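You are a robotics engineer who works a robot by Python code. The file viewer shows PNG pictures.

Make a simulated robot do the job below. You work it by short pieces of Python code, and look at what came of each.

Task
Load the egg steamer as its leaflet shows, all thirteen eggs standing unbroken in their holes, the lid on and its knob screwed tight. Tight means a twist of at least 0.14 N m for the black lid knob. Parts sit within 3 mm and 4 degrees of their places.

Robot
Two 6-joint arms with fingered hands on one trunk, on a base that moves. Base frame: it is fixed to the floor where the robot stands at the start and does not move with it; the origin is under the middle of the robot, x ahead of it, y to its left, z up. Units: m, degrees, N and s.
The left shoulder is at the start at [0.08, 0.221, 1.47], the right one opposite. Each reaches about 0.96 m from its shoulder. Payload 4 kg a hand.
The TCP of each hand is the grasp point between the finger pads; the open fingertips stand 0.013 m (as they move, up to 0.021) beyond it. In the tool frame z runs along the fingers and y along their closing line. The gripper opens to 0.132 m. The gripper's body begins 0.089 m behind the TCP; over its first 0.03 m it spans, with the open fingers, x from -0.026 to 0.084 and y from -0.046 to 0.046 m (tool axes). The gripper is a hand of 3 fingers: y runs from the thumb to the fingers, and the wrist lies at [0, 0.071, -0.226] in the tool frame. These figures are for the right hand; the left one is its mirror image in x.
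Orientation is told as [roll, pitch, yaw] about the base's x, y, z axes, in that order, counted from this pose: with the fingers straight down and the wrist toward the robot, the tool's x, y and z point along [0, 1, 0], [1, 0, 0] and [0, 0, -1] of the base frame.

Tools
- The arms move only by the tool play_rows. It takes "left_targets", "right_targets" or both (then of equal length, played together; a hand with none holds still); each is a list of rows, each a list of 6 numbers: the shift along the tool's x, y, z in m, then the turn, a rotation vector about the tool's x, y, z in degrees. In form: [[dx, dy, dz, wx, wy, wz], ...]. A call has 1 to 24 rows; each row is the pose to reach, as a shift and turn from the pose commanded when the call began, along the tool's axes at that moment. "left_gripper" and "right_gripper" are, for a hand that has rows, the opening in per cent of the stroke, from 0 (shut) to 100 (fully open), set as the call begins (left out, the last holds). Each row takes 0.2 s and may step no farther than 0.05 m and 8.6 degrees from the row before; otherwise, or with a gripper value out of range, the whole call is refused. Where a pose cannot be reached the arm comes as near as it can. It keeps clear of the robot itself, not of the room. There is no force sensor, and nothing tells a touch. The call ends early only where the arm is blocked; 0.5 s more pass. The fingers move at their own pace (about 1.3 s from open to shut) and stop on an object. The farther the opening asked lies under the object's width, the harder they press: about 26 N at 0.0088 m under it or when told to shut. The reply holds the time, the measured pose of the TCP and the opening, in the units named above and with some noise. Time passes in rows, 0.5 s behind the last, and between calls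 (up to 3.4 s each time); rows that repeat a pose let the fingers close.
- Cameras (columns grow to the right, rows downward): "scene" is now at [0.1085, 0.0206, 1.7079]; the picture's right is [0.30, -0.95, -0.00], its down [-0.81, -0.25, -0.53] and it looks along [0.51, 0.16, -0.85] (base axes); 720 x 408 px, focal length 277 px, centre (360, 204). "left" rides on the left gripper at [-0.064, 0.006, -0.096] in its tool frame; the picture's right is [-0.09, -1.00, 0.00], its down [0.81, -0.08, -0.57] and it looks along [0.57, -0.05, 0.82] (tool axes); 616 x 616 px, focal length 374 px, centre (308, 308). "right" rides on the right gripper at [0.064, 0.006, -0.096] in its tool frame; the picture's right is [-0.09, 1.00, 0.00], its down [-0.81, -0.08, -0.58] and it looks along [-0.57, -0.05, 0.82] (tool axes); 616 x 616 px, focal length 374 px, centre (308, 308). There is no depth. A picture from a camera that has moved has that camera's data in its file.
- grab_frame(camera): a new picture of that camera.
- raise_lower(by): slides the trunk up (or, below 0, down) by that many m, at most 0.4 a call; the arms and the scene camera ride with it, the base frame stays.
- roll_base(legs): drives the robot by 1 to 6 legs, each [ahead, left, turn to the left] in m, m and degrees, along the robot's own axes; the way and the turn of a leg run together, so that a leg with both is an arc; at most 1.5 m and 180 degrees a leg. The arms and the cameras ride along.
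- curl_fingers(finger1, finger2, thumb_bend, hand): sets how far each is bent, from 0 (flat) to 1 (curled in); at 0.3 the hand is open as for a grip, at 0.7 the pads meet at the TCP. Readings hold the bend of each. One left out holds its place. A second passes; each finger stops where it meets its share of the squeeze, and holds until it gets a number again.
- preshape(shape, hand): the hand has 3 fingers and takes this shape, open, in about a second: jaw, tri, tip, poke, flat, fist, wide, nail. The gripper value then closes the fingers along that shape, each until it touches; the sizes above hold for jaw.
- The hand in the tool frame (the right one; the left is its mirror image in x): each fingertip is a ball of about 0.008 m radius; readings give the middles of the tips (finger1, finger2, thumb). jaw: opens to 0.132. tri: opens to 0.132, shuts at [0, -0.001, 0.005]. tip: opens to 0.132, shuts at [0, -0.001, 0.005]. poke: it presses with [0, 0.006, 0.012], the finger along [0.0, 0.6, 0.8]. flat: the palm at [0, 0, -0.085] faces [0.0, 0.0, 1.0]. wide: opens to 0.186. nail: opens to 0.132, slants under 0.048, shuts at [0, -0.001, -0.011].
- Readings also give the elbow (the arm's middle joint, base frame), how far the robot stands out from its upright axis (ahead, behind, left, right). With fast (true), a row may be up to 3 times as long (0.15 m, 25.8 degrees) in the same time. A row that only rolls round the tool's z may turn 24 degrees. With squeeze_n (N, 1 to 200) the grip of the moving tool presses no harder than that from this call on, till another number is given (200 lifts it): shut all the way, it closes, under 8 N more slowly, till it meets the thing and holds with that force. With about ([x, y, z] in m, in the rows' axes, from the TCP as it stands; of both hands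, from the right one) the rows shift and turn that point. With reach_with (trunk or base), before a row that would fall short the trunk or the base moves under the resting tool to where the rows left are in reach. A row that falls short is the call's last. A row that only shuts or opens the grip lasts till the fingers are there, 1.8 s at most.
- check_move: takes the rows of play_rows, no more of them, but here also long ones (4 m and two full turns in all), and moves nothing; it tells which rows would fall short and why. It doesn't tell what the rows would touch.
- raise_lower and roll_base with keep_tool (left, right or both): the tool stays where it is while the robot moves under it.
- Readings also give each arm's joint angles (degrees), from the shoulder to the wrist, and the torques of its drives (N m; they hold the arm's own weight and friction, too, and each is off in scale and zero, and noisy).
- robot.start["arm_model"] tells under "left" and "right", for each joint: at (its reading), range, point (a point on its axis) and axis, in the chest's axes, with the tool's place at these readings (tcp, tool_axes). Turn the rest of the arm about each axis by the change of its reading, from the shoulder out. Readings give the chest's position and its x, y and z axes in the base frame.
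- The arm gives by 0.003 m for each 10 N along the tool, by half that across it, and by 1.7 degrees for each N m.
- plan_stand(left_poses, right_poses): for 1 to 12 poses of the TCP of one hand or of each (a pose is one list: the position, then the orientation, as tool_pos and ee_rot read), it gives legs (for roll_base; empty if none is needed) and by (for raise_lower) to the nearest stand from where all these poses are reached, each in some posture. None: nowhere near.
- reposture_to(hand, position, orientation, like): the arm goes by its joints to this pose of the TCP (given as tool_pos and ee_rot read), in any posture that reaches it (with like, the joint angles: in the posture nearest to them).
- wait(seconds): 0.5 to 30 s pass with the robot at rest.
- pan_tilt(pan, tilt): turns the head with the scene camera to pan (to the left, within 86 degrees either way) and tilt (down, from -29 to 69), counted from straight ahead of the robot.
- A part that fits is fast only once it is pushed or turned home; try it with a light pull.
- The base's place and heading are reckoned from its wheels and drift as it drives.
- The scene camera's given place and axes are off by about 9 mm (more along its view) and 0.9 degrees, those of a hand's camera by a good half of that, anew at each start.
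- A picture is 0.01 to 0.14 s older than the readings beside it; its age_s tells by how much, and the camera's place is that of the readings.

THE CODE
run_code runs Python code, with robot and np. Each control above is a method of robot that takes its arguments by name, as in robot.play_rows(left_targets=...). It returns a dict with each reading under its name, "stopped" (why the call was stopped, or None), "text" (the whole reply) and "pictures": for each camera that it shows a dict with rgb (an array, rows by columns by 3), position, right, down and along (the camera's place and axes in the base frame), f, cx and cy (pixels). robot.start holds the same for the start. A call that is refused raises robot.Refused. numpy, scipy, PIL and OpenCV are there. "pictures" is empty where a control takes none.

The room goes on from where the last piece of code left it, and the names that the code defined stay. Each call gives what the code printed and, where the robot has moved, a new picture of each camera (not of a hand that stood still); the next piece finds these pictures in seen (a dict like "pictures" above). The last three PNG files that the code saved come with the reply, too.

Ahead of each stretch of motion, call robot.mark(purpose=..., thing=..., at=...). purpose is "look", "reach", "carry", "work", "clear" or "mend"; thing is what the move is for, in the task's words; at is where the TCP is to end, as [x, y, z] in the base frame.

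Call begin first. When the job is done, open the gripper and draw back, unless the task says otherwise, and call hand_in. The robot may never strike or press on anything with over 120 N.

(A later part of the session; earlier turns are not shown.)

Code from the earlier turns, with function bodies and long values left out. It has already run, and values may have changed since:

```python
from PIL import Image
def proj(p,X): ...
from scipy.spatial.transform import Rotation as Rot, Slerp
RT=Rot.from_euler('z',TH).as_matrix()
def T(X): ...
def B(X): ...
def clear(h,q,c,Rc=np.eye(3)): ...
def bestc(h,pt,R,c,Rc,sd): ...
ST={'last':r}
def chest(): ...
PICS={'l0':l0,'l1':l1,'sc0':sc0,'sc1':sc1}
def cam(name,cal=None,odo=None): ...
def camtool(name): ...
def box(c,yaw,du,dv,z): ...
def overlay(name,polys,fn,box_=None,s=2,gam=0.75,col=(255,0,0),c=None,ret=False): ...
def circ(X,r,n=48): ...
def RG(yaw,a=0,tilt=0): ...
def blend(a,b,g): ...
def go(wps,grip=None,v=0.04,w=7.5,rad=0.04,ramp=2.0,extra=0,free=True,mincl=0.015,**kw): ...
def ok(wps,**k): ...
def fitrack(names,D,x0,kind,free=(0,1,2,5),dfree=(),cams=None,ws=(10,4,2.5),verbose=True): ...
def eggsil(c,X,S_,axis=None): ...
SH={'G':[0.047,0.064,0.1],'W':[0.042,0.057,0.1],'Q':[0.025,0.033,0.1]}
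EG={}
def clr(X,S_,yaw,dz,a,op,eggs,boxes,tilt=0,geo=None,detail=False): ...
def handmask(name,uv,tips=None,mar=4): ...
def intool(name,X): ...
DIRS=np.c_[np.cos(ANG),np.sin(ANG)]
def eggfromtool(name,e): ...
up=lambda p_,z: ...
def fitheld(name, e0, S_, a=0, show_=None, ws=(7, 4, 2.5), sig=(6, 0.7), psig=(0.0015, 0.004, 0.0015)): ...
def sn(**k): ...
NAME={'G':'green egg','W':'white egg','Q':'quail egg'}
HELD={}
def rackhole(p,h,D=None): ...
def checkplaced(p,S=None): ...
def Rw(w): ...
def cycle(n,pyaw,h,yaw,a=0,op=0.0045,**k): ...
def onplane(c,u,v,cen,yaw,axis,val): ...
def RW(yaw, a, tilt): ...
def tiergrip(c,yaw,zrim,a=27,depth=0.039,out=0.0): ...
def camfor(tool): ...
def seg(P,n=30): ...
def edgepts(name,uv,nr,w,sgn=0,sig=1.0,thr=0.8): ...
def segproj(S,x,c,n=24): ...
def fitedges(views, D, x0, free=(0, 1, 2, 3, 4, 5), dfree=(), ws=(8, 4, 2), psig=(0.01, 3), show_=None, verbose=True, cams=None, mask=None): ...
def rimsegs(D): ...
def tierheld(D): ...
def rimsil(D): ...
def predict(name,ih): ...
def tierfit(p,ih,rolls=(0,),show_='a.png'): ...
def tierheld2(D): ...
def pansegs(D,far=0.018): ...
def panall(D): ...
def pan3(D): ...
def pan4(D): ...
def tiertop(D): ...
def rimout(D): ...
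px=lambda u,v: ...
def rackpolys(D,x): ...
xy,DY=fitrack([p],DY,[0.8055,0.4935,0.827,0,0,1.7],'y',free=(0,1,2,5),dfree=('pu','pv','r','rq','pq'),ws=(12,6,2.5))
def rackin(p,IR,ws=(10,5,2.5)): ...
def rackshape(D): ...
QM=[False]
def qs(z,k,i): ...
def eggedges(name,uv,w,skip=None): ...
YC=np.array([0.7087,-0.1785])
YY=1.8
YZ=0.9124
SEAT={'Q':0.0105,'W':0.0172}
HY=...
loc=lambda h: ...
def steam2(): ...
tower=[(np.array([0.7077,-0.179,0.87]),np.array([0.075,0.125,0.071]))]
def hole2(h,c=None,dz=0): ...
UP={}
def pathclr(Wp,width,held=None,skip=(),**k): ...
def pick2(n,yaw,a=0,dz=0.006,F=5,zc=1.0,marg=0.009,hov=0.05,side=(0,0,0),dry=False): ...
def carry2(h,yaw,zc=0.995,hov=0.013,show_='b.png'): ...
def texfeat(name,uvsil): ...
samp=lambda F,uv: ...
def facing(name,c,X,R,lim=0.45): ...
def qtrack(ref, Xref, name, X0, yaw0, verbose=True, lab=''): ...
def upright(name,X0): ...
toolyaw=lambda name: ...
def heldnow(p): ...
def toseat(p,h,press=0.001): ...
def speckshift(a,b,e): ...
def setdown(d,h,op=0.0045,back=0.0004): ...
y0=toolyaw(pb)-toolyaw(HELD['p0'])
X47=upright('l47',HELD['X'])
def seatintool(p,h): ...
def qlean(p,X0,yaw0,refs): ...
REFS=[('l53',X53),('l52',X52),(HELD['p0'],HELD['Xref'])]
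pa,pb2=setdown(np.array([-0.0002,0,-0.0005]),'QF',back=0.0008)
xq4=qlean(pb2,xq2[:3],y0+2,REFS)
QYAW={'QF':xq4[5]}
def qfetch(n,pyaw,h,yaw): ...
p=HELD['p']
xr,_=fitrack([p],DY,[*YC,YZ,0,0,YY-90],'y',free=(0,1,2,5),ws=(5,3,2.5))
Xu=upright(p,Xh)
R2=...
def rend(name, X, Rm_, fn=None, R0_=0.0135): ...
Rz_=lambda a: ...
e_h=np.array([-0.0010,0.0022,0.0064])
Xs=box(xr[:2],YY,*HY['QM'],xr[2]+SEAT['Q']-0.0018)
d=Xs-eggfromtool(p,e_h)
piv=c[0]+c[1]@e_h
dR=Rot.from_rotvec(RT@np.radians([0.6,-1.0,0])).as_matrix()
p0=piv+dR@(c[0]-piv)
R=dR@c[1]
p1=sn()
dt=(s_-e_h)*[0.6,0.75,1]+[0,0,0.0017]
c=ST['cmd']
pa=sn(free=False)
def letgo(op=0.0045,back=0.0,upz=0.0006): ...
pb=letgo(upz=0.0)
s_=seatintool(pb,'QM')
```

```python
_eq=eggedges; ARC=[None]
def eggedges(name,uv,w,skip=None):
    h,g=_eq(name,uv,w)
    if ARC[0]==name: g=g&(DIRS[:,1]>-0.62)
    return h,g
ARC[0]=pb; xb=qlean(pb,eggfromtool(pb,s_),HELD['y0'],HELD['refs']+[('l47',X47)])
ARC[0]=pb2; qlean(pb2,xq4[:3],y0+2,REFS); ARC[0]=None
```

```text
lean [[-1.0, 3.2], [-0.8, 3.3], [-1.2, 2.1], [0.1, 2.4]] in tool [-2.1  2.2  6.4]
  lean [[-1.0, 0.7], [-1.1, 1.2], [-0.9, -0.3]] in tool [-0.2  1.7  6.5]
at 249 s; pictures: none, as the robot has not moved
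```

```python
UP['QM']=np.r_[xb[:2],YZ+SEAT['Q']]; QYAW['QM']=xb[5]
def qcheck(p):
    xr,_=fitrack([p],DY,[*YC,YZ,0,0,YY-90],'y',free=(0,1,2),ws=(5,3,2.5),verbose=False)
    for k in UP:
        if k[0]!='Q': continue
        Xh=box(xr[:2],YY,*HY[k],xr[2]+SEAT['Q']); uv=proj(cam(p),Xh)
        if min(uv)<45 or max(uv)>571 or handmask(p,uv[None],mar=25)[0]: continue
        Xu=upright(p,Xh); o=[qtrack(ref,Xr,p,Xu,QYAW[k],verbose=False) for ref,Xr in (R2[0],R2[1],R2[4],('l47',X47))]
        print(k,'lean',[a[3:5].round(1).tolist() for a in o],'off seat mm',((Xu-Xh)*1000).round(1))
def qfetch(n,pyaw,h,yaw,side=(0,0,0)):
    pick2(n,pyaw,dz=0.002,F=3,side=side)
    HELD['Xref']=upright(HELD['p0'],eggfromtool(HELD['p0'],HELD['x0'][:3])); HELD['refs']=REFS[:2]+[(HELD['p0'],HELD['Xref'])]
    qlean(HELD['p1'],eggfromtool(HELD['p1'],HELD['e']),0,HELD['refs'])
    p,xe=carry2(h,yaw,hov=0.014); HELD['y0']=toolyaw(p)-toolyaw(HELD['p0'])
    x=qlean(p,eggfromtool(p,HELD['e']),HELD['y0'],HELD['refs']); print('speckles',speckshift(HELD['p1'],p,HELD['e']),'seat in tool',(seatintool(p,h)*1000).round(1),PICS[p]['tips'])
    overlay(p,[],'a.png',box_=(220,200,400,380),s=5,gam=0.5); qcheck(p); return p,x
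p,x=qfetch('Q1',100,'QN',80,side=(-0.0008,0.0005,0))
```

```text
path clear mm {'steamer': 19.5, 'QF': 18.2}
rows 12 err 0.0 leaflet clear 0.064 jump 5 qend [  25.   11.    0.  101.   41. -102.  109.] min [  -9.   11.    0.   87.   27. -104.  109.] max [ 25.  27.   0. 107.  41. -84. 140.]
t 251.9 TCP(table) [0.6894 0.1104 0.8902] rpy(table) [ -0.2  -0.1 100. ] w 0.0258 q [25.2, 9.6, 0.0, 101.2, 40.7, -101.3, 108.4] chest z 1.3935
  meas-cmd mm [-1.2 -0.1 -0.8] deg [ 0.13 -0.18 -0.  ] tips [[-0.0121, 0.021, 0.0046], [0.012, 0.0211, 0.0042], [-0.0003, -0.021, 0.0042]] tq [-0.84, 11.02, -0.49, 5.98, 0.45, 0.22, -0.07]
  egg [0.6909 0.112  0.8339] tilt [-0.  0.] sd [0.1 0.1 0.3] [0. 0.] n 79 mad 0.22
rows 5 err 0.0 leaflet clear 0.238 jump 2 qend [ 24.   9.   0.  94.  40. -95. 104.] min [  24.    9.    0.   94.   40. -101.  104.] max [ 24.  10.   0. 100.  40. -95. 109.]
t 253.4 TCP(table) [0.6915 0.1095 0.8409] rpy(table) [ -0.2  -0.1 100. ] w 0.0292 q [24.9, 8.6, 0.0, 94.3, 39.9, -95.1, 103.4] chest z 1.3935
  meas-cmd mm [ 0.2  0.4 -0.4] deg [ 0.13 -0.18 -0.  ] tips [[-0.012, 0.0236, 0.0053], [0.0116, 0.0228, 0.0062], [0.0003, -0.0237, 0.0034]] tq [-0.63, 10.94, -0.28, 6.31, 0.57, 0.17, -0.08]
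  egg in tool mm [0.4 2.6 7.1] tilt [ 0.3 -0. ] n 82 mad 0.22
rows 4 err 0.0 leaflet clear 0.25 jump 1 qend [ 24.   9.   0.  94.  40. -95. 104.] min [ 24.   9.   0.  94.  40. -95. 104.] max [ 24.   9.   0.  94.  40. -95. 104.]
t 254.7 TCP(table) [0.6913 0.1093 0.8408] rpy(table) [ -0.3   0.  100.2] w 0.0163 q [24.9, 8.5, 0.0, 94.4, 39.9, -95.0, 103.4] chest z 1.3935
  meas-cmd mm [ 0.7 -0.1 -0.4] deg [ 0.02 -0.25  0.2 ] tips [[-0.0122, 0.017, 0.0056], [0.0123, 0.0177, 0.0059], [0.0001, -0.0164, 0.0037]] tq [-0.55, 9.99, -0.39, 6.04, 0.49, -0.22, 0.09]
  egg in tool mm [0.1 2.8 6.7] tilt [1.3 0.1] n 45 mad 0.12
  width 0.0163 expected 0.0185
  egg [0.6906 0.1122 0.8343] tilt [-0. -0.] sd [0.1 0.  0.2] [0. 0.] n 81 mad 0.25
  lean [[-1.2, 1.1], [-1.2, 1.5], [-1.3, -0.3]] in tool [-0.2  2.9  6.3]
  path clear mm {'steamer': 10.9, 'W2': 27.4, 'QM': 10.8}
rows 15 err 0.0 leaflet clear 0.049 jump 5 qend [-10.  24.   0.  90.  36. -95. 123.] min [ -10.    9.    0.   90.   36. -110.  105.] max [ 24.  26.   0. 110.  42. -95. 128.]
t 258.5 TCP(table) [ 0.6677 -0.1817  0.9426] rpy(table) [ 0.3  0.2 81.8] w 0.0156 q [-9.5, 23.2, 0.0, 91.0, 36.7, -94.7, 122.8] chest z 1.3928
  meas-cmd mm [ 0.5  0.9 -1. ] deg [-0.16  0.33 -0.  ] tips [[-0.0122, 0.017, 0.0056], [0.0123, 0.0177, 0.0059], [0.0001, -0.0164, 0.0047]] tq [-0.22, 15.24, -0.58, 6.25, 0.58, 0.25, -0.07]
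  egg in tool mm [-2.8  4.   3.6] tilt [-1.1 -0.2] n 38 mad 0.23
  tilt since pick [-1.4 -0.2] width 0.0156
  lean [[1.1, -0.1], [1.2, 0.2], [-0.2, -2.7]] in tool [-2.3  3.8  4.3]
speckles (array([-0.56, -0.38]), np.float64(0.96)) seat in tool [ 1.1  2.6 19.4] [[-0.0122, 0.017, 0.0056], [0.0123, 0.0177, 0.0059], [0.0001, -0.0164, 0.0047]]
  egg [ 0.7085 -0.1774  0.9228] tilt [-0.  0.] sd [0.  0.  0.1] [0. 0.] n 90 mad 0.19
QM lean [[-0.6, 2.4], [-0.6, 2.6], [-1.1, 2.4], [-0.7, 2.2]] off seat mm [ 0.2  0.  -0.8]
at 258 s; pictures: scene, left, b.png, a.png
```

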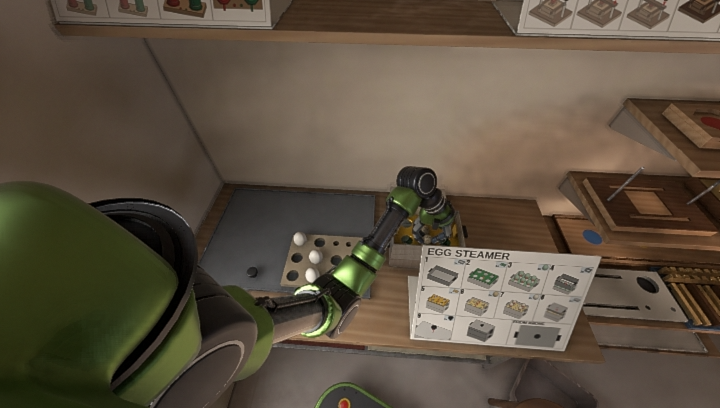

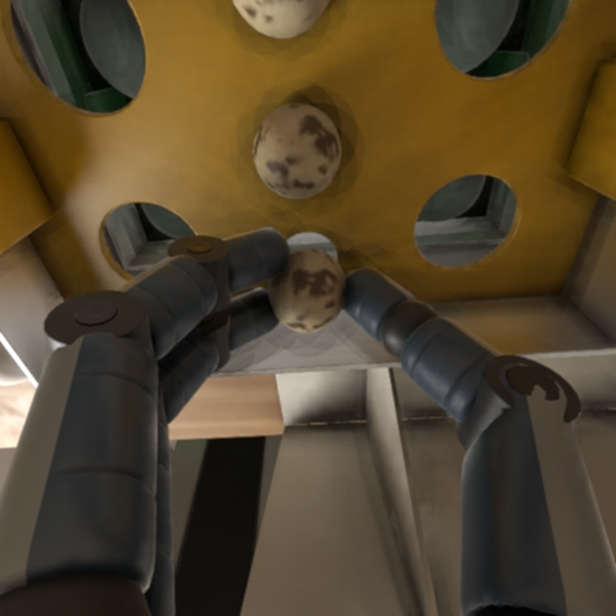

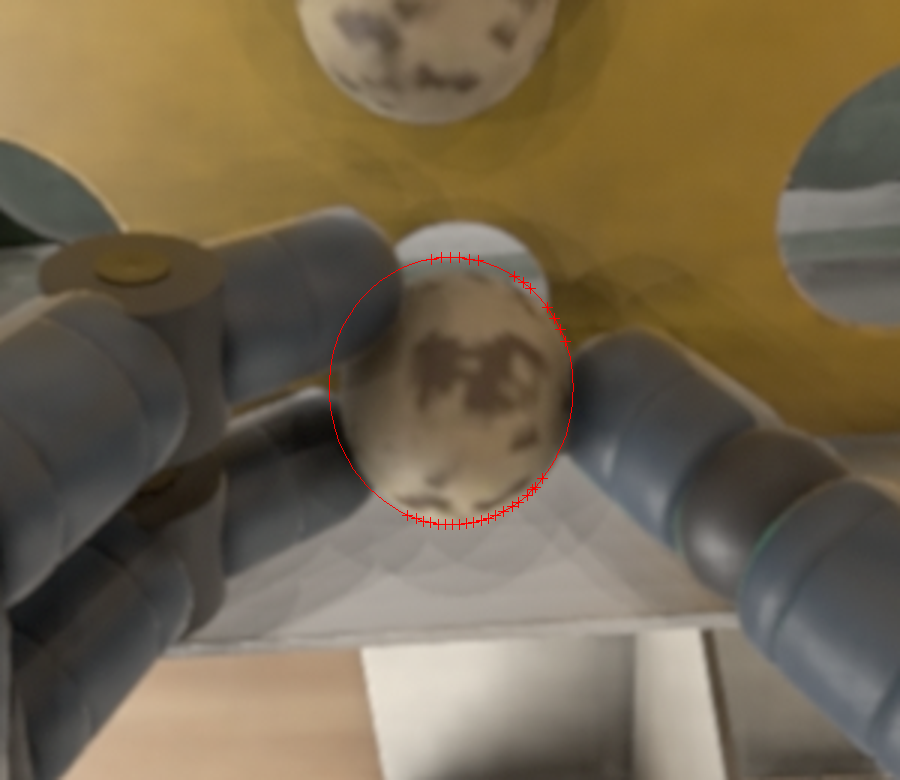

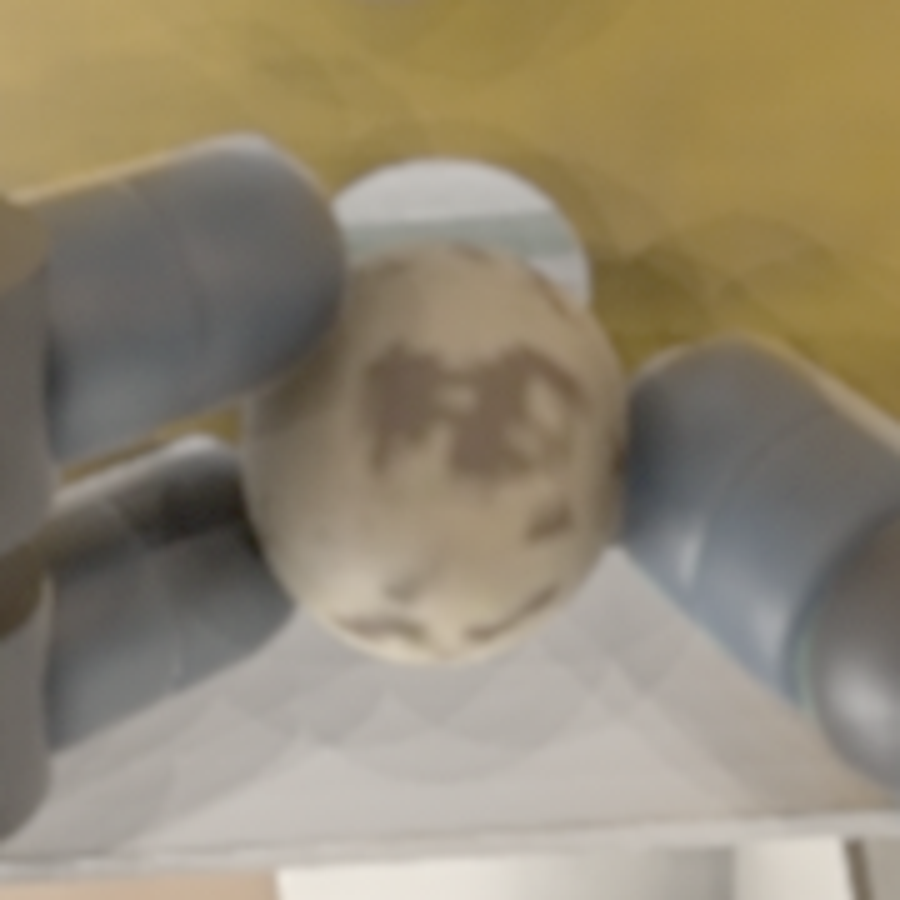

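```python
e_h=np.array([-0.0001,0.00305,0.0066]); s_=seatintool(p,'QN'); c=ST['cmd']
piv=c[0]+c[1]@e_h; dR=Rot.from_rotvec(RT@np.radians([1.0,-0.6,0])).as_matrix(); p0=piv+dR@(c[0]-piv); R=dR@c[1]; dt=c[1]@(s_-e_h)
r=go([(p0+dt*[1,1,0.3],R),(p0+dt+[0,0,0.003],R)],v=0.006,rad=0.003,free=False)
p1=sn(); s_=seatintool(p1,'QN'); print('seat in tool',(s_*1000).round(1),'egg',e_h*1000,speckshift(p,p1,e_h))
dt=(s_-e_h)*[0.85,0.6,1]+[0,0,0.0017]; assert np.hypot(dt[0],dt[1])<0.002; c=ST['cmd']
r=go([(c[0]+c[1]@(dt*[1,1,0.3]),c[1]),(c[0]+c[1]@dt,c[1])],v=0.003,rad=0.0005,free=False,ramp=1.2)
pa=sn(free=False); print('seat in tool',(seatintool(pa,'QN')*1000).round(1),speckshift(p1,pa,e_h))
```

```text
rows 4 err 0.0 leaflet clear 0.047 jump 1 qend [-11.  24.   0.  90.  35. -94. 123.] min [-11.  24.   0.  90.  35. -95. 123.] max [-10.  24.   0.  90.  36. -94. 123.]
t 259.7 TCP(table) [ 0.6664 -0.1826  0.9332] rpy(table) [-0.4 -1.  81.7] w 0.0156 q [-10.3, 22.7, 0.0, 90.5, 35.1, -93.6, 122.3] chest z 1.3928
  meas-cmd mm [ 0.4  0.2 -0.2] deg [-0.03 -0.02 -0.1 ] tips [[-0.0122, 0.017, 0.0056], [0.0123, 0.0177, 0.0059], [0.0001, -0.0164, 0.0047]] tq [-0.6, 14.82, -0.27, 6.47, 0.45, 0.34, -0.09]
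seat in tool [ 0.1  3.6 10.6] egg [-0.1   3.05  6.6 ] (array([0.01, 0.02]), np.float64(0.99))
rows 4 err 0.0 leaflet clear 0.047 jump 1 qend [-11.  23.   0.  89.  35. -93. 122.] min [-11.  23.   0.  89.  35. -94. 122.] max [-11.  23.   0.  90.  35. -93. 123.]
t 260.7 TCP(table) [ 0.6659 -0.1821  0.9303] rpy(table) [-0.5 -0.9 81.7] w 0.0157 q [-10.3, 22.5, 0.0, 90.1, 35.2, -93.1, 121.9] chest z 1.3928
  meas-cmd mm [-0.1  0.2  2.5] deg [-0.14 -0.1  -0.11] tips [[-0.0122, 0.017, 0.0056], [0.0123, 0.0177, 0.0059], [-0.0004, -0.0171, 0.0035]] tq [-0.16, 13.71, -0.46, 4.74, 0.22, 0.24, -0.15]
seat in tool [-0.   3.6  7.1] (array([-0.98, -0.02]), np.float64(0.99))
at 261 s; pictures: scene, left
```

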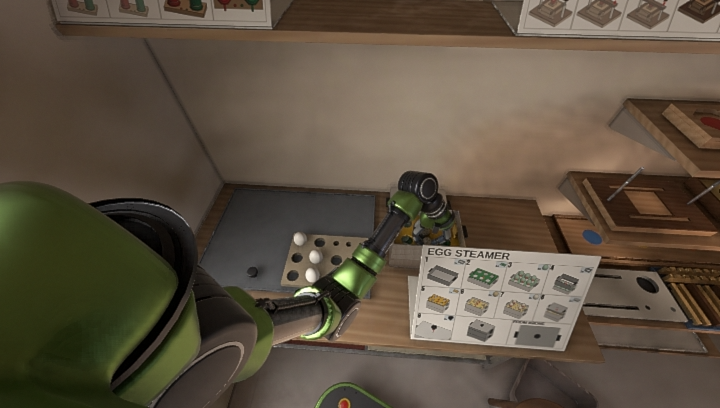

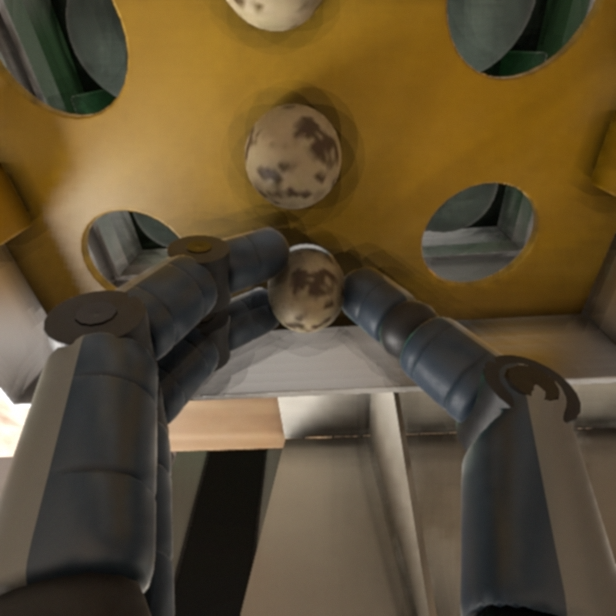

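```python
ims=[(255*(PICS[n_]['rgb'][232:342,255:365]/255.)**0.5).astype(np.uint8) for n_ in ('l88','l89',pb2,'l99',pb,pa)]
Image.fromarray(np.vstack([np.hstack(ims[:3]),np.hstack(ims[3:])])).resize((1650,1100),Image.BICUBIC).save('a.png'); print(pb2,pb,pa)
ct=camtool(pa); sil=eggsil(ct,e_h,SH['Q'],(180,0))[0]; hole=proj(ct,circ(e_h+[0,0,0.0102],0.0108)); print('centred: egg top px',sil[:,1].min(),'hole top px',hole[:,1].min())
```

```text
l93 l100 l106
centred: egg top px 247.5120402636395 hole top px 247.54932360558902
at 261 s; pictures: a.png
```

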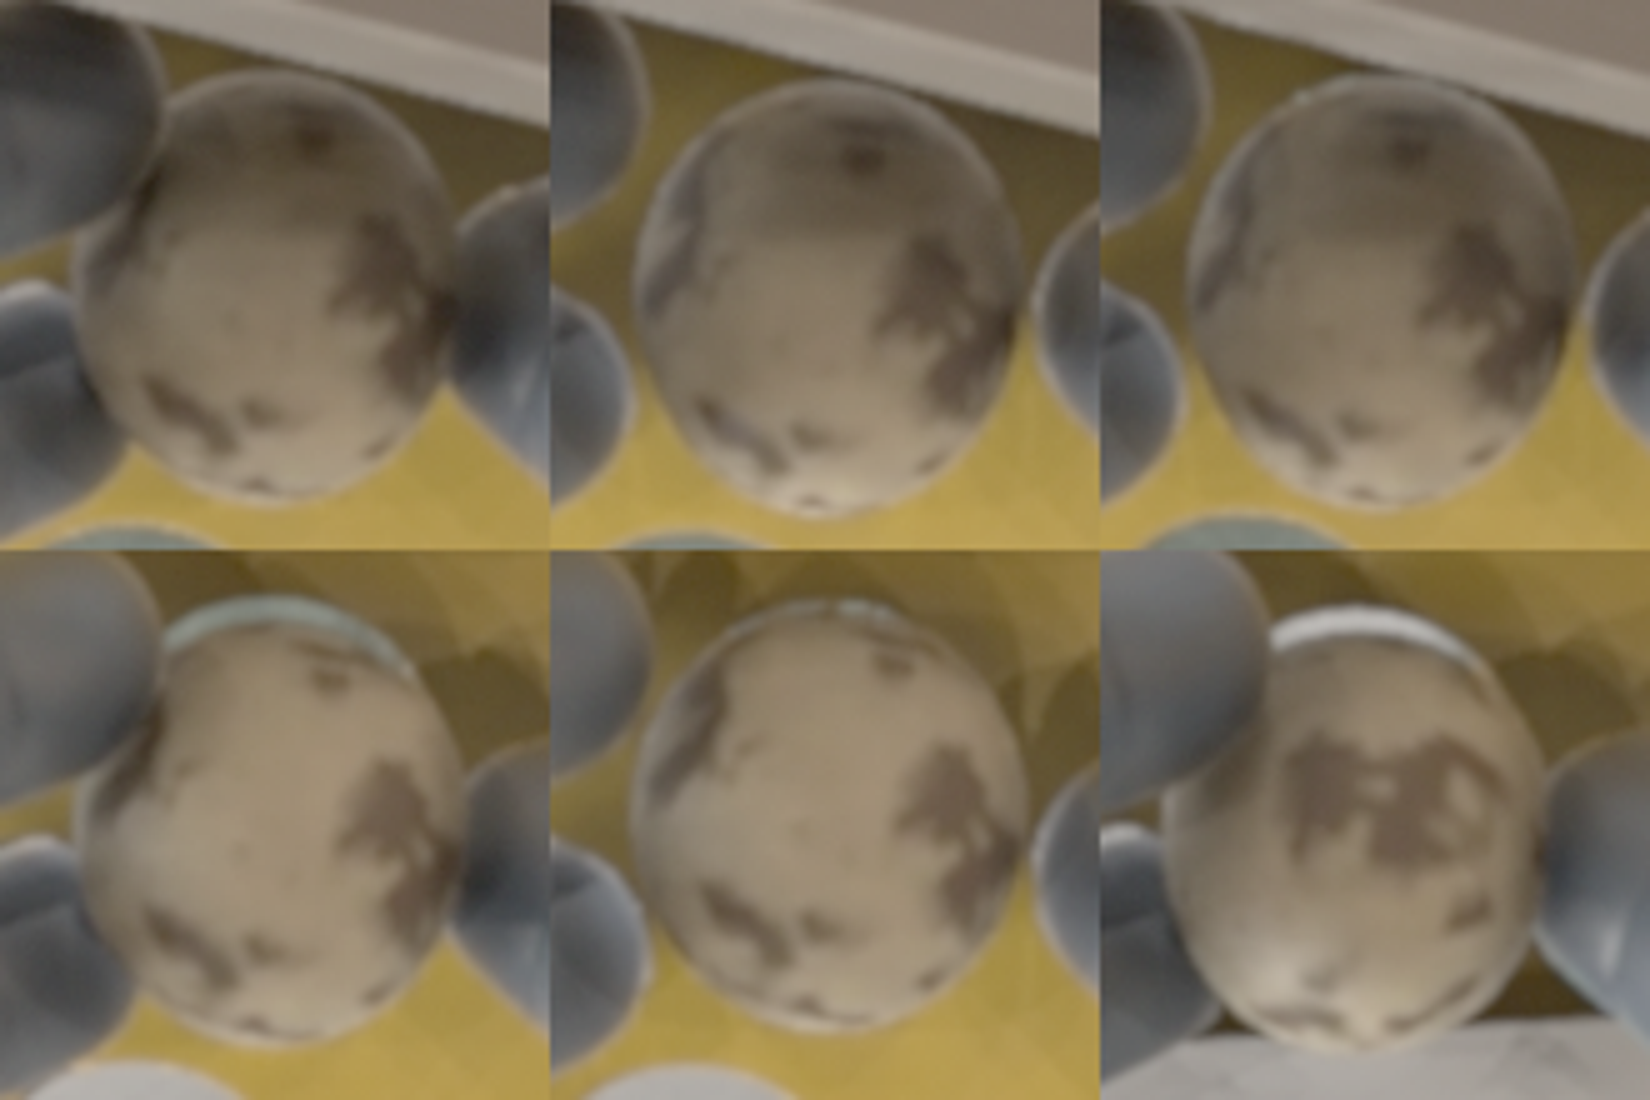

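```python
c=ST['cmd']; r=go([(c[0]+c[1]@[-0.0009,0.0001,0.0002],c[1])],v=0.003,free=False,ramp=1)
pc=sn(free=False); print('seat in tool',(seatintool(pc,'QN')*1000).round(1),speckshift(p1,pc,e_h))
ims=[(255*(PICS[n_]['rgb'][232:342,255:365]/255.)**0.5).astype(np.uint8) for n_ in (pa,pc)]
Image.fromarray(np.hstack(ims)).resize((1100,550),Image.BICUBIC).save('a.png')
```

```text
rows 2 err 0.0 leaflet clear 0.048 jump 1 qend [-10.  24.   0.  89.  35. -93. 122.] min [-10.  23.   0.  89.  35. -93. 122.] max [-10.  24.   0.  89.  35. -93. 122.]
t 261.2 TCP(table) [ 0.6661 -0.1819  0.9302] rpy(table) [-0.5 -0.8 81.7] w 0.0159 q [-10.2, 22.5, 0.0, 90.1, 35.3, -93.0, 121.8] chest z 1.3928
  meas-cmd mm [-0.8  0.4  2.6] deg [-0.24 -0.09 -0.11] tips [[-0.0122, 0.017, 0.0056], [0.0123, 0.0177, 0.0059], [-0.0004, -0.0171, 0.0035]] tq [-0.07, 13.12, -0.39, 4.27, 0.01, 0.15, -0.12]
seat in tool [0.2 3.5 7.1] (array([-0.99,  0.03]), np.float64(0.99))
at 261 s; pictures: scene, a.png
```

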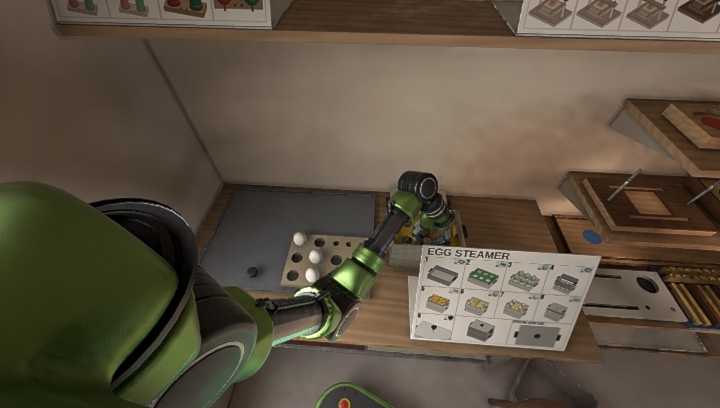

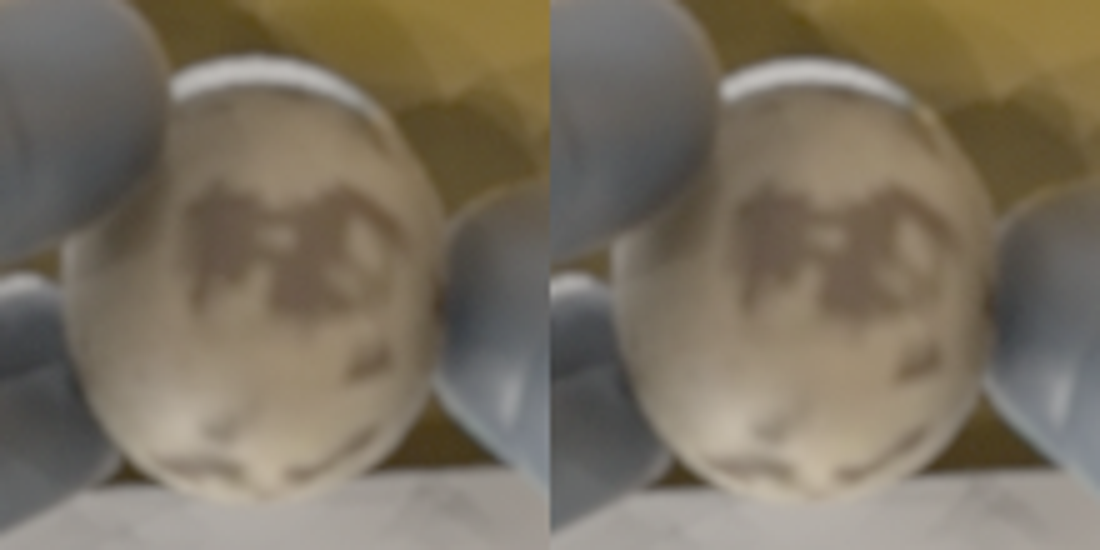

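```python
c=ST['cmd']; r=go([(c[0]+c[1]@[0,0.0003,0]+[0,0,0.0030],c[1])],v=0.003,free=False,ramp=1)
pd=sn(free=False); print('seat in tool',(seatintool(pd,'QN')*1000).round(1),speckshift(p1,pd,e_h))
ims=[(255*(PICS[n_]['rgb'][232:342,255:365]/255.)**0.5).astype(np.uint8) for n_ in (pc,pd)]
Image.fromarray(np.hstack(ims)).resize((1100,550),Image.BICUBIC).save('a.png')
```

```text
rows 3 err 0.0 leaflet clear 0.048 jump 1 qend [-10.  24.   0.  89.  35. -94. 122.] min [-10.  24.   0.  89.  35. -94. 122.] max [-10.  24.   0.  89.  35. -93. 122.]
t 262.0 TCP(table) [ 0.6674 -0.1811  0.9296] rpy(table) [-0.4 -0.9 81.7] w 0.0158 q [-10.1, 22.5, 0.0, 90.1, 35.3, -93.2, 121.8] chest z 1.3927
  meas-cmd mm [ 0.5  0.9 -1. ] deg [-0.13 -0.01 -0.1 ] tips [[-0.0122, 0.017, 0.0056], [0.0123, 0.0177, 0.0059], [-0.0004, -0.0171, 0.0035]] tq [-0.26, 15.43, -0.44, 6.04, 0.18, 0.1, -0.03]
seat in tool [0.3 3.1 7. ] (array([-0.5 , -0.01]), np.float64(1.0))
at 262 s; pictures: scene, a.png
```

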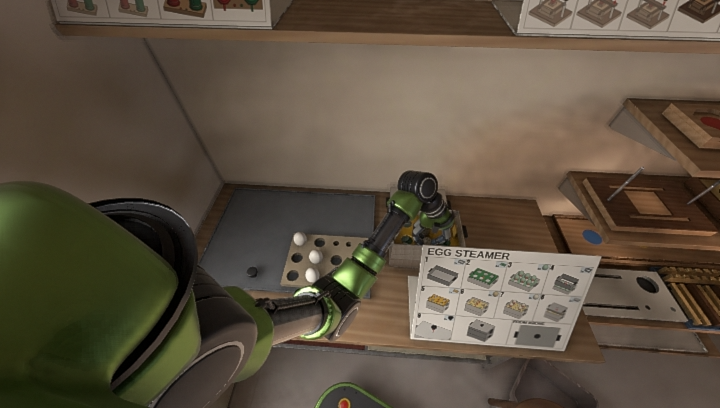

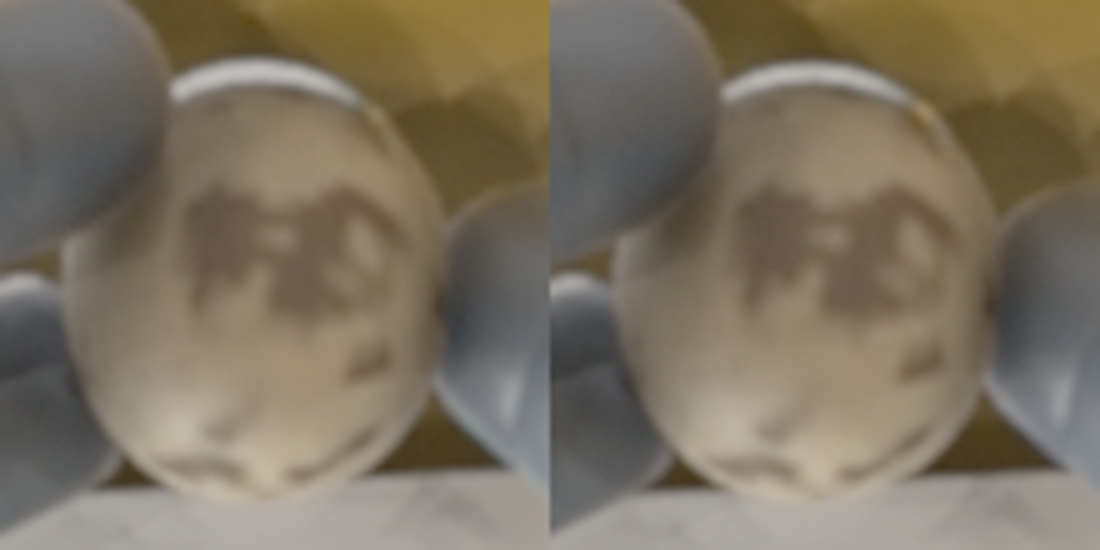

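```python
c=ST['cmd']; r=go([(c[0]+c[1]@[-0.0007,0,0.0002],c[1]),(c[0]+c[1]@[-0.0007,0,0.0019],c[1])],v=0.002,rad=0.0003,free=False,ramp=1)
pe=sn(free=False); print('seat in tool',(seatintool(pe,'QN')*1000).round(1),speckshift(p1,pe,e_h))
pb=letgo(upz=0.0,back=0.0003); s_=seatintool(pb,'QN'); print('seat in tool',(s_*1000).round(1),speckshift(pe,pb,e_h))
ARC[0]=pb; xb=qlean(pb,eggfromtool(pb,s_),HELD['y0'],HELD['refs']+[('l47',X47)]); ARC[0]=None
ims=[(255*(PICS[n_]['rgb'][232:342,255:365]/255.)**0.5).astype(np.uint8) for n_ in (pe,pb)]
Image.fromarray(np.hstack(ims)).resize((1100,550),Image.BICUBIC).save('a.png'); qcheck(pb)
```

```text
rows 3 err 0.0 leaflet clear 0.049 jump 1 qend [-10.  24.   0.  89.  35. -93. 122.] min [-10.  24.   0.  89.  35. -94. 122.] max [-10.  24.   0.  89.  35. -93. 122.]
t 262.8 TCP(table) [ 0.6682 -0.182   0.9304] rpy(table) [-0.4 -0.9 81.8] w 0.0158 q [-10.2, 22.7, 0.0, 89.9, 35.2, -93.2, 121.8] chest z 1.3928
  meas-cmd mm [0.6 0.1 1.7] deg [-0.13 -0.01 -0.  ] tips [[-0.0122, 0.017, 0.0056], [0.0123, 0.0177, 0.0059], [-0.0004, -0.0171, 0.0035]] tq [-0.46, 14.57, -0.28, 5.16, 0.27, 0.48, -0.2]
seat in tool [1.  2.9 7. ] (array([-0.68,  0.11]), np.float64(1.0))
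rows 2 err 0.0 leaflet clear 0.049 jump 1 qend [-10.  24.   0.  89.  35. -93. 122.] min [-10.  24.   0.  89.  35. -93. 122.] max [-10.  24.   0.  89.  35. -93. 122.]
t 264.1 TCP(table) [ 0.6682 -0.1811  0.9291] rpy(table) [-0.5 -0.9 81.8] w 0.0265 q [-10.1, 22.6, 0.0, 89.9, 35.2, -93.1, 121.7] chest z 1.3928
  meas-cmd mm [0.5 0.7 0.4] deg [-0.14 -0.1  -0.01] tips [[-0.0117, 0.0213, 0.0047], [0.0114, 0.0251, 0.0059], [0.0004, -0.021, 0.0043]] tq [-1.15, 13.65, -0.33, 5.51, 0.48, 0.25, -0.06]
seat in tool [1.6 2.  6.7] (array([2.42, 3.76]), np.float64(0.9))
  lean [[0.3, -1.5], [0.3, -1.3], [-0.3, -2.9], [1.1, -1.8]] in tool [0.9 2.  6.9]
  egg [ 0.7078 -0.1776  0.9213] tilt [-0.  0.] sd [0.  0.  0.1] [0. 0.] n 91 mad 0.16
QM lean [[-0.8, 2.5], [-0.7, 2.6], [-1.1, 2.4], [-1.0, 1.9]] off seat mm [ 0.2 -0.1 -1.2]
at 264 s; pictures: scene, left, a.png
```

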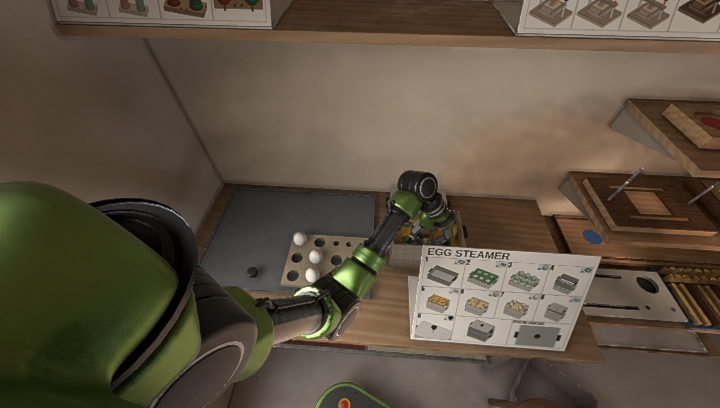

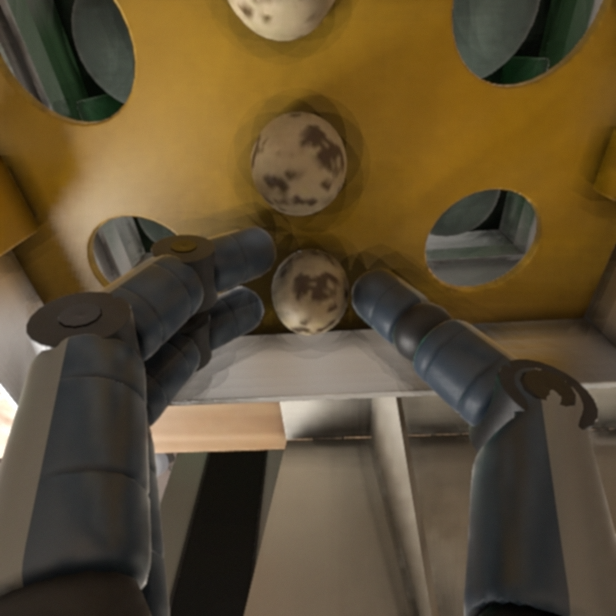

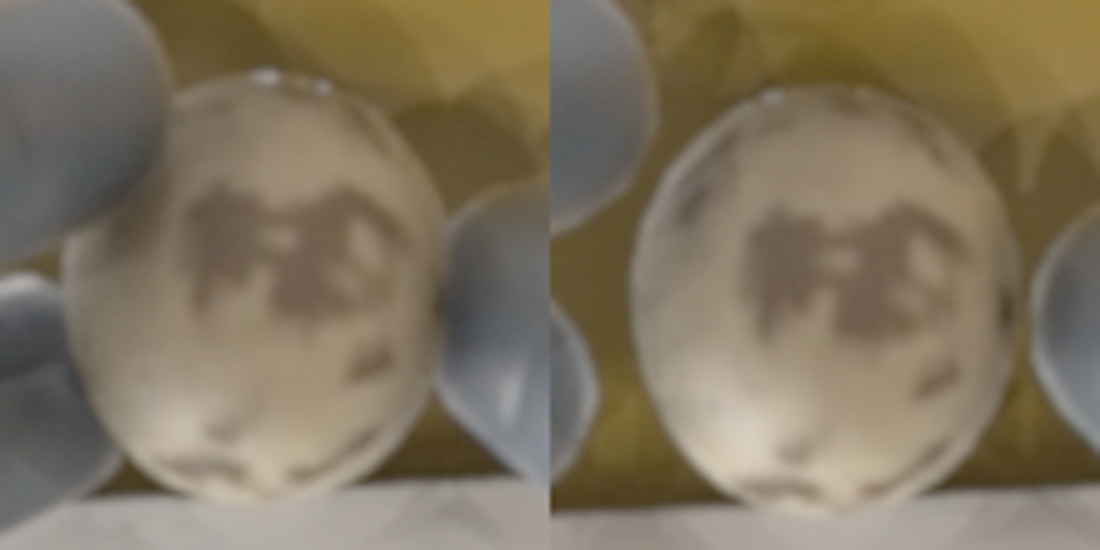

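```python
UP['QN']=np.r_[xb[:2],YZ+SEAT['Q']]; QYAW['QN']=xb[5]; HELD['h']='QN'
for k in ('QF','QM','QN'): UP[k]=hole2(k,np.array([0.7078,-0.1775]))
YC=np.array([0.7078,-0.1775]); YZ=0.9125
cc,Rc=chest(); q0=ST['last']['left_joint angles']; left=dict(EG)
PLAN=[('W4',120,'WFR',123,0),('W2',70,'WNR',56,0),('W1',70,'WFL',70,-10),('W3',110,'WNL',110,-10)]
for n,py,h,y,a in PLAN:
    X_=left.pop(n); E_=[(v,SH['W']) for v in left.values()]
    print(n,{yy:round(float(clr(X_,SH['W'],yy,0.006,a,0.0045,E_,tower))*1000,1) for yy in range(50,140,10)})
    for X2,yy in ((X_+[0,0,0.01],py),(X_+[0,0,0.1],py),(hole2(h)+[0,0,0.01],y+YY),(hole2(h)+[0,0,0.075],y+YY)):
        q,e=bestc('left',X2,RG(yy,a),cc,Rc,[q0]); print('    ',q.round(0),round(e,1),round(clear('left',q,cc,Rc),3))
```

```text
W4 {50: 65.5, 60: 61.4, 70: 59.1, 80: 58.8, 90: 60.5, 100: 57.3, 110: 51.0, 120: 46.9, 130: 45.8}
     [  9. -12.   0. 118.  29. -78. 134.] 0.0 0.131
     [  9.  -8.   0. 130.  28. -92. 141.] 0.0 0.124
     [-14.  32.   0.  75.  13. -70. 160.] 0.0 0.036
     [-14.  35.   0.  81.  13. -79. 163.] 0.0 0.064
W2 {50: 18.5, 60: 21.0, 70: 21.5, 80: 24.5, 90: 29.4, 100: 26.7, 110: 21.0, 120: 15.5, 130: 10.3}
     [  32.    3.    0.  102.   39. -115.   76.] 6.3 0.268
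     [  31.    0.    0.  118.   43. -115.   86.] 17.3 0.247
     [ -13.   34.    0.   72.   41. -101.  103.] 0.0 0.04
     [ -13.   37.    0.   78.   42. -107.  109.] 0.0 0.066
W1 {50: 65.5, 60: 72.4, 70: 80.9, 80: 88.7, 90: 88.7, 100: 88.7, 110: 88.7, 120: 88.7, 130: 88.7}
     [  35.   12.    0.   92.   28. -115.   68.] 3.8 0.308
     [  34.    9.    0.  108.   30. -115.   76.] 16.5 0.31
     [  -4.   32.    0.   78.   31. -103.  107.] 0.0 0.097
     [  -4.   35.    0.   83.   32. -111.  112.] 0.0 0.112
W3 {50: 193.6, 60: 183.5, 70: 174.5, 80: 166.8, 90: 161.1, 100: 157.7, 110: 156.8, 120: 158.4, 130: 162.6}
     [ 28. -10.   0. 118.  29. -99. 111.] 0.0 0.244
     [  28.   -5.    0.  129.   32. -113.  119.] 0.0 0.239
     [ -9.  21.   0.  96.  18. -92. 147.] 0.0 0.06
     [  -9.   25.    0.  101.   18. -101.  150.] 0.0 0.069
at 264 s; pictures: none, as the robot has not moved
```

```python
def carry2(h,yaw,zc=1.005,hov=0.013,show_='b.png',rf=0.6):
    Xs=hole2(h); R=RG(yaw+YY,HELD['a']); tp=B(Xs)-R@HELD['e']; c=ST['cmd']; c_=T(c[0]); t_=T(tp)
    f=max(0,(c_[1]-0.035)/(c_[1]-t_[1])); mid=blend(c,(tp,R),f); Rm=blend(c,(tp,R),f*rf)[1]
    Wp=([(up(c[0],0.925),c[1])] if f>0.05 else [])+[(up(mid[0],zc),Rm),(up(tp,zc),R),(tp+[0,0,hov],R)]
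    cl=pathclr(Wp,ST['last']['left_width']+0.003,(HELD['e'],HELD['S']),rad=0.025); assert ok(Wp,v=0.04,rad=0.025) and cl>0.0025
    robot.mark(purpose='carry',thing=NAME[HELD['n'][0]],at=list(map(float,tp)))
    r=go(Wp,v=0.04,rad=0.025,ramp=3); assert not r.get('stopped')
    p=sn(); xe=fitheld(p,HELD['e'],HELD['S'],HELD['a'],show_=show_); print('  tilt since pick',(xe[3:]-HELD['ref']).round(1),'width',r['left_width'])
    HELD.update(p=p,xe=xe,h=h); return p,xe
x1=pick2('W4',120,a=0,dz=0.006,F=5,hov=0.055)
p,xe=carry2('WFR',122,hov=0.022)
print('seat in tool',(seatintool(p,'WFR')*1000).round(1),PICS[p]['tips'])
```

```text
path clear mm {'steamer': 12.0, 'QM': 8.6}
rows 11 err 0.0 leaflet clear 0.031 jump 9 qend [  9. -10.   0. 127.  28. -88. 139.] min [ -10.  -10.    0.   90.   28. -102.  123.] max [  9.  25.   0. 133.  35. -88. 145.]
t 267.0 TCP(table) [0.5642 0.034  0.9067] rpy(table) [ -0.3  -0.2 120. ] w 0.0266 q [9.6, -10.7, 0.0, 126.5, 28.2, -86.7, 138.0] chest z 1.3927
  meas-cmd mm [ 0.2  2.1 -0.4] deg [ 0.32 -0.16 -0.  ] tips [[-0.0117, 0.0213, 0.0047], [0.0122, 0.0221, 0.0057], [-0.0001, -0.0229, 0.0041]] tq [-1.27, 4.42, -0.55, 6.16, 0.37, 0.45, -0.05]
  egg [0.565  0.0332 0.8407] tilt [0. 0.] sd [0.1 0.1 0.2] [0. 0.] n 83 mad 0.12
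rows 6 err 0.0 leaflet clear 0.124 jump 2 qend [  9. -12.   0. 119.  29. -79. 135.] min [  9. -12.   0. 119.  28. -87. 135.] max [  9. -10.   0. 126.  29. -79. 139.]
t 268.6 TCP(table) [0.5659 0.0299 0.8523] rpy(table) [ -0.2   0.2 120.1] w 0.0479 q [9.2, -12.7, 0.0, 118.8, 29.1, -77.9, 133.7] chest z 1.3927
  meas-cmd mm [ 0.8 -0.1  0.1] deg [-0.07 -0.27  0.1 ] tips [[-0.0119, 0.0318, 0.005], [0.0121, 0.0328, 0.0058], [-0.0003, -0.0329, 0.0044]] tq [-0.27, 4.11, -0.41, 6.57, 0.47, 0.4, -0.05]
  egg in tool mm [-0.8  3.3 11.4] tilt [ 0.1 -0.9] n 86 mad 0.16
rows 4 err 0.0 leaflet clear 0.129 jump 1 qend [  9. -12.   0. 119.  29. -79. 134.] min [  9. -12.   0. 119.  29. -79. 134.] max [  9. -12.   0. 119.  29. -79. 135.]
t 270.1 TCP(table) [0.5656 0.0313 0.8515] rpy(table) [ -0.2   0.2 120.1] w 0.0354 q [9.4, -12.8, 0.0, 118.9, 29.1, -77.9, 133.6] chest z 1.3927
  meas-cmd mm [ 0.9 -0.  -0.7] deg [-0.05 -0.2   0.08] tips [[-0.0117, 0.026, 0.005], [0.0119, 0.0253, 0.0048], [-0.001, -0.0259, 0.0038]] tq [-0.51, 4.97, -0.47, 7.16, 0.5, 0.38, -0.08]
  egg in tool mm [-1.1  1.8 10.3] tilt [-0.3 -0.2] n 63 mad 0.1
  width 0.0354 expected 0.0359
  path clear mm {'steamer': 13.5, 'QF': 25.6, 'QM': 28.0}
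rows 16 err 0.0 leaflet clear 0.044 jump 9 qend [-14.  34.   0.  77.  13. -74. 160.] min [ -14.  -12.    0.   77.   13. -102.  135.] max [  9.  35.   0. 135.  29. -74. 161.]
t 273.9 TCP(table) [ 0.7413 -0.2379  0.961 ] rpy(table) [  0.1   0.1 123.8] w 0.0353 q [-14.1, 32.7, 0.0, 79.0, 13.5, -73.6, 160.4] chest z 1.3921
  meas-cmd mm [-0.5 -1.  -1. ] deg [-0.14  0.03 -0.  ] tips [[-0.0117, 0.026, 0.005], [0.0117, 0.0235, 0.0049], [-0.001, -0.0259, 0.0038]] tq [-0.37, 18.28, -0.43, 7.12, 0.28, 0.57, -0.07]
  egg in tool mm [-1.3  1.8 10.7] tilt [-0.4 -1.3] n 63 mad 0.08
  tilt since pick [-0.5 -0.4] width 0.0353
seat in tool [-1.6  2.9 33.3] [[-0.0117, 0.026, 0.005], [0.0117, 0.0235, 0.0049], [-0.001, -0.0259, 0.0038]]
at 274 s; pictures: scene, left, a.png, b.png
```

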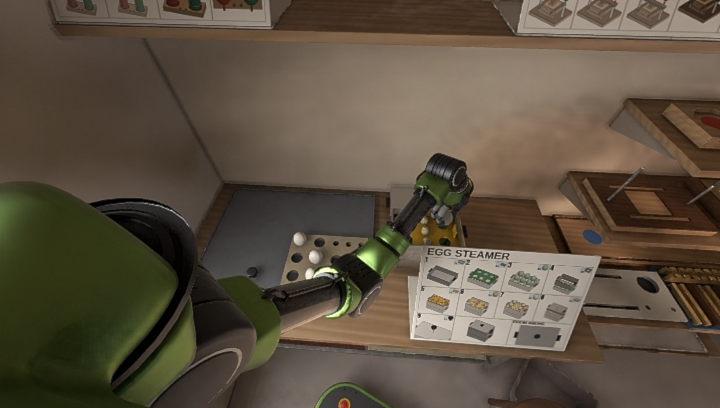

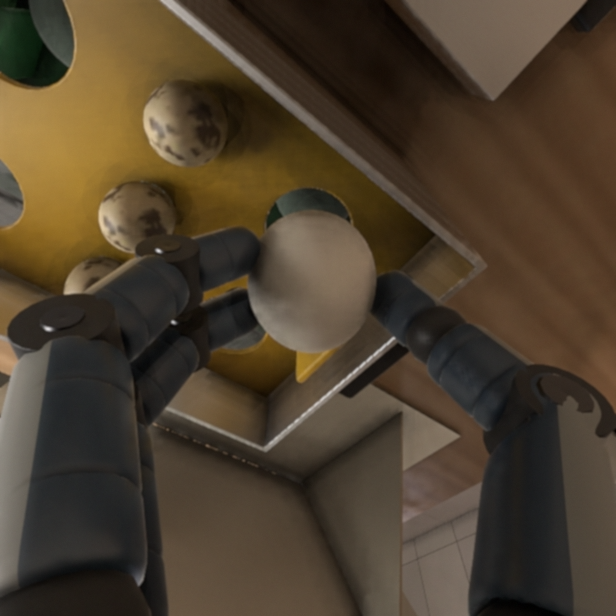

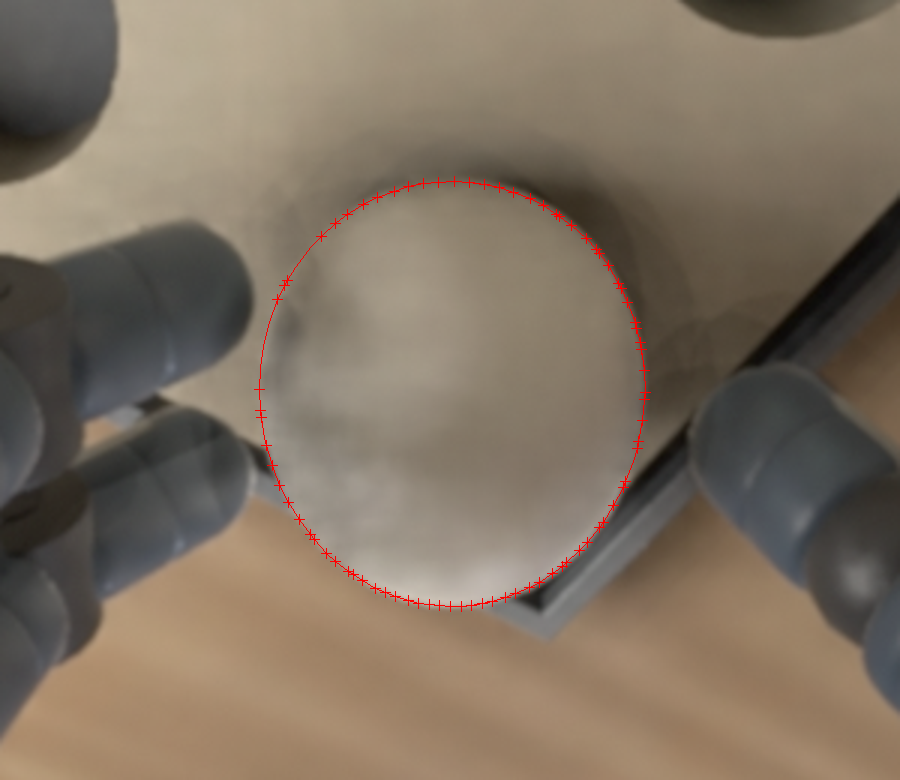

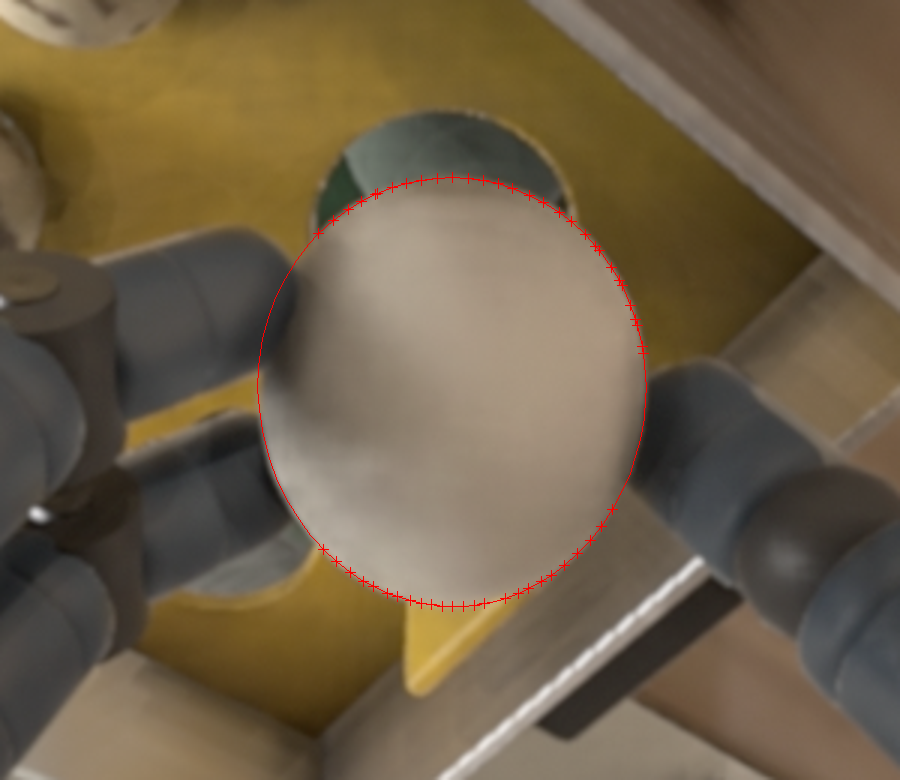

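```python
FREEH=['WFR','WNR','WFL','WNL']
# rack frame: x along the rack's length (= -v), y = +u
DY['holes']=lambda D:[(-np.sign(HY[h][1])*D['pu'],np.sign(HY[h][0])*D['pv'],D['r']) for h in FREEH]
def rackfit(p,show_=None):
    xr,_=fitrack([p],DY,[*YC,YZ,0,0,YY-90],'y',free=(0,1,2),ws=(5,3,2.5),verbose=True)
    if show_: overlay(p,rackpolys(DY,xr),show_,s=2,gam=0.6)
    return xr
xr=rackfit(p,'a.png')
for k in ('QF','QM'):
    Xu=upright(p,box(xr[:2],YY,*HY[k],xr[2]+0.0100)); print(k,'rack by egg',(Xu-box((0,0),YY,*HY[k],0.0100)).round(4))
QM[0]=False
print('seat in tool',(intool(p,box(xr[:2],YY,*HY['WFR'],xr[2]+SEAT['W']))*1000).round(1),'egg',(xe[:3]*1000).round(1))
```

```text
rack [  0.7076  -0.1772   0.9111   0.       0.     -88.2   ] {} n 33 mad 0.6
  egg [ 0.7491 -0.1761  0.9222] tilt [-0.  0.] sd [0.1 0.  0.2] [0. 0.] n 89 mad 0.26
QF rack by egg [ 0.7079 -0.1773  0.9122]
  egg [ 0.7084 -0.1774  0.9223] tilt [-0.  0.] sd [0.2 0.  0.3] [0. 0.] n 74 mad 0.25
QM rack by egg [ 0.7084 -0.1774  0.9123]
seat in tool [-1.6  2.9 33.3] egg [-1.3  1.8 10.7]
at 274 s; pictures: a.png
```

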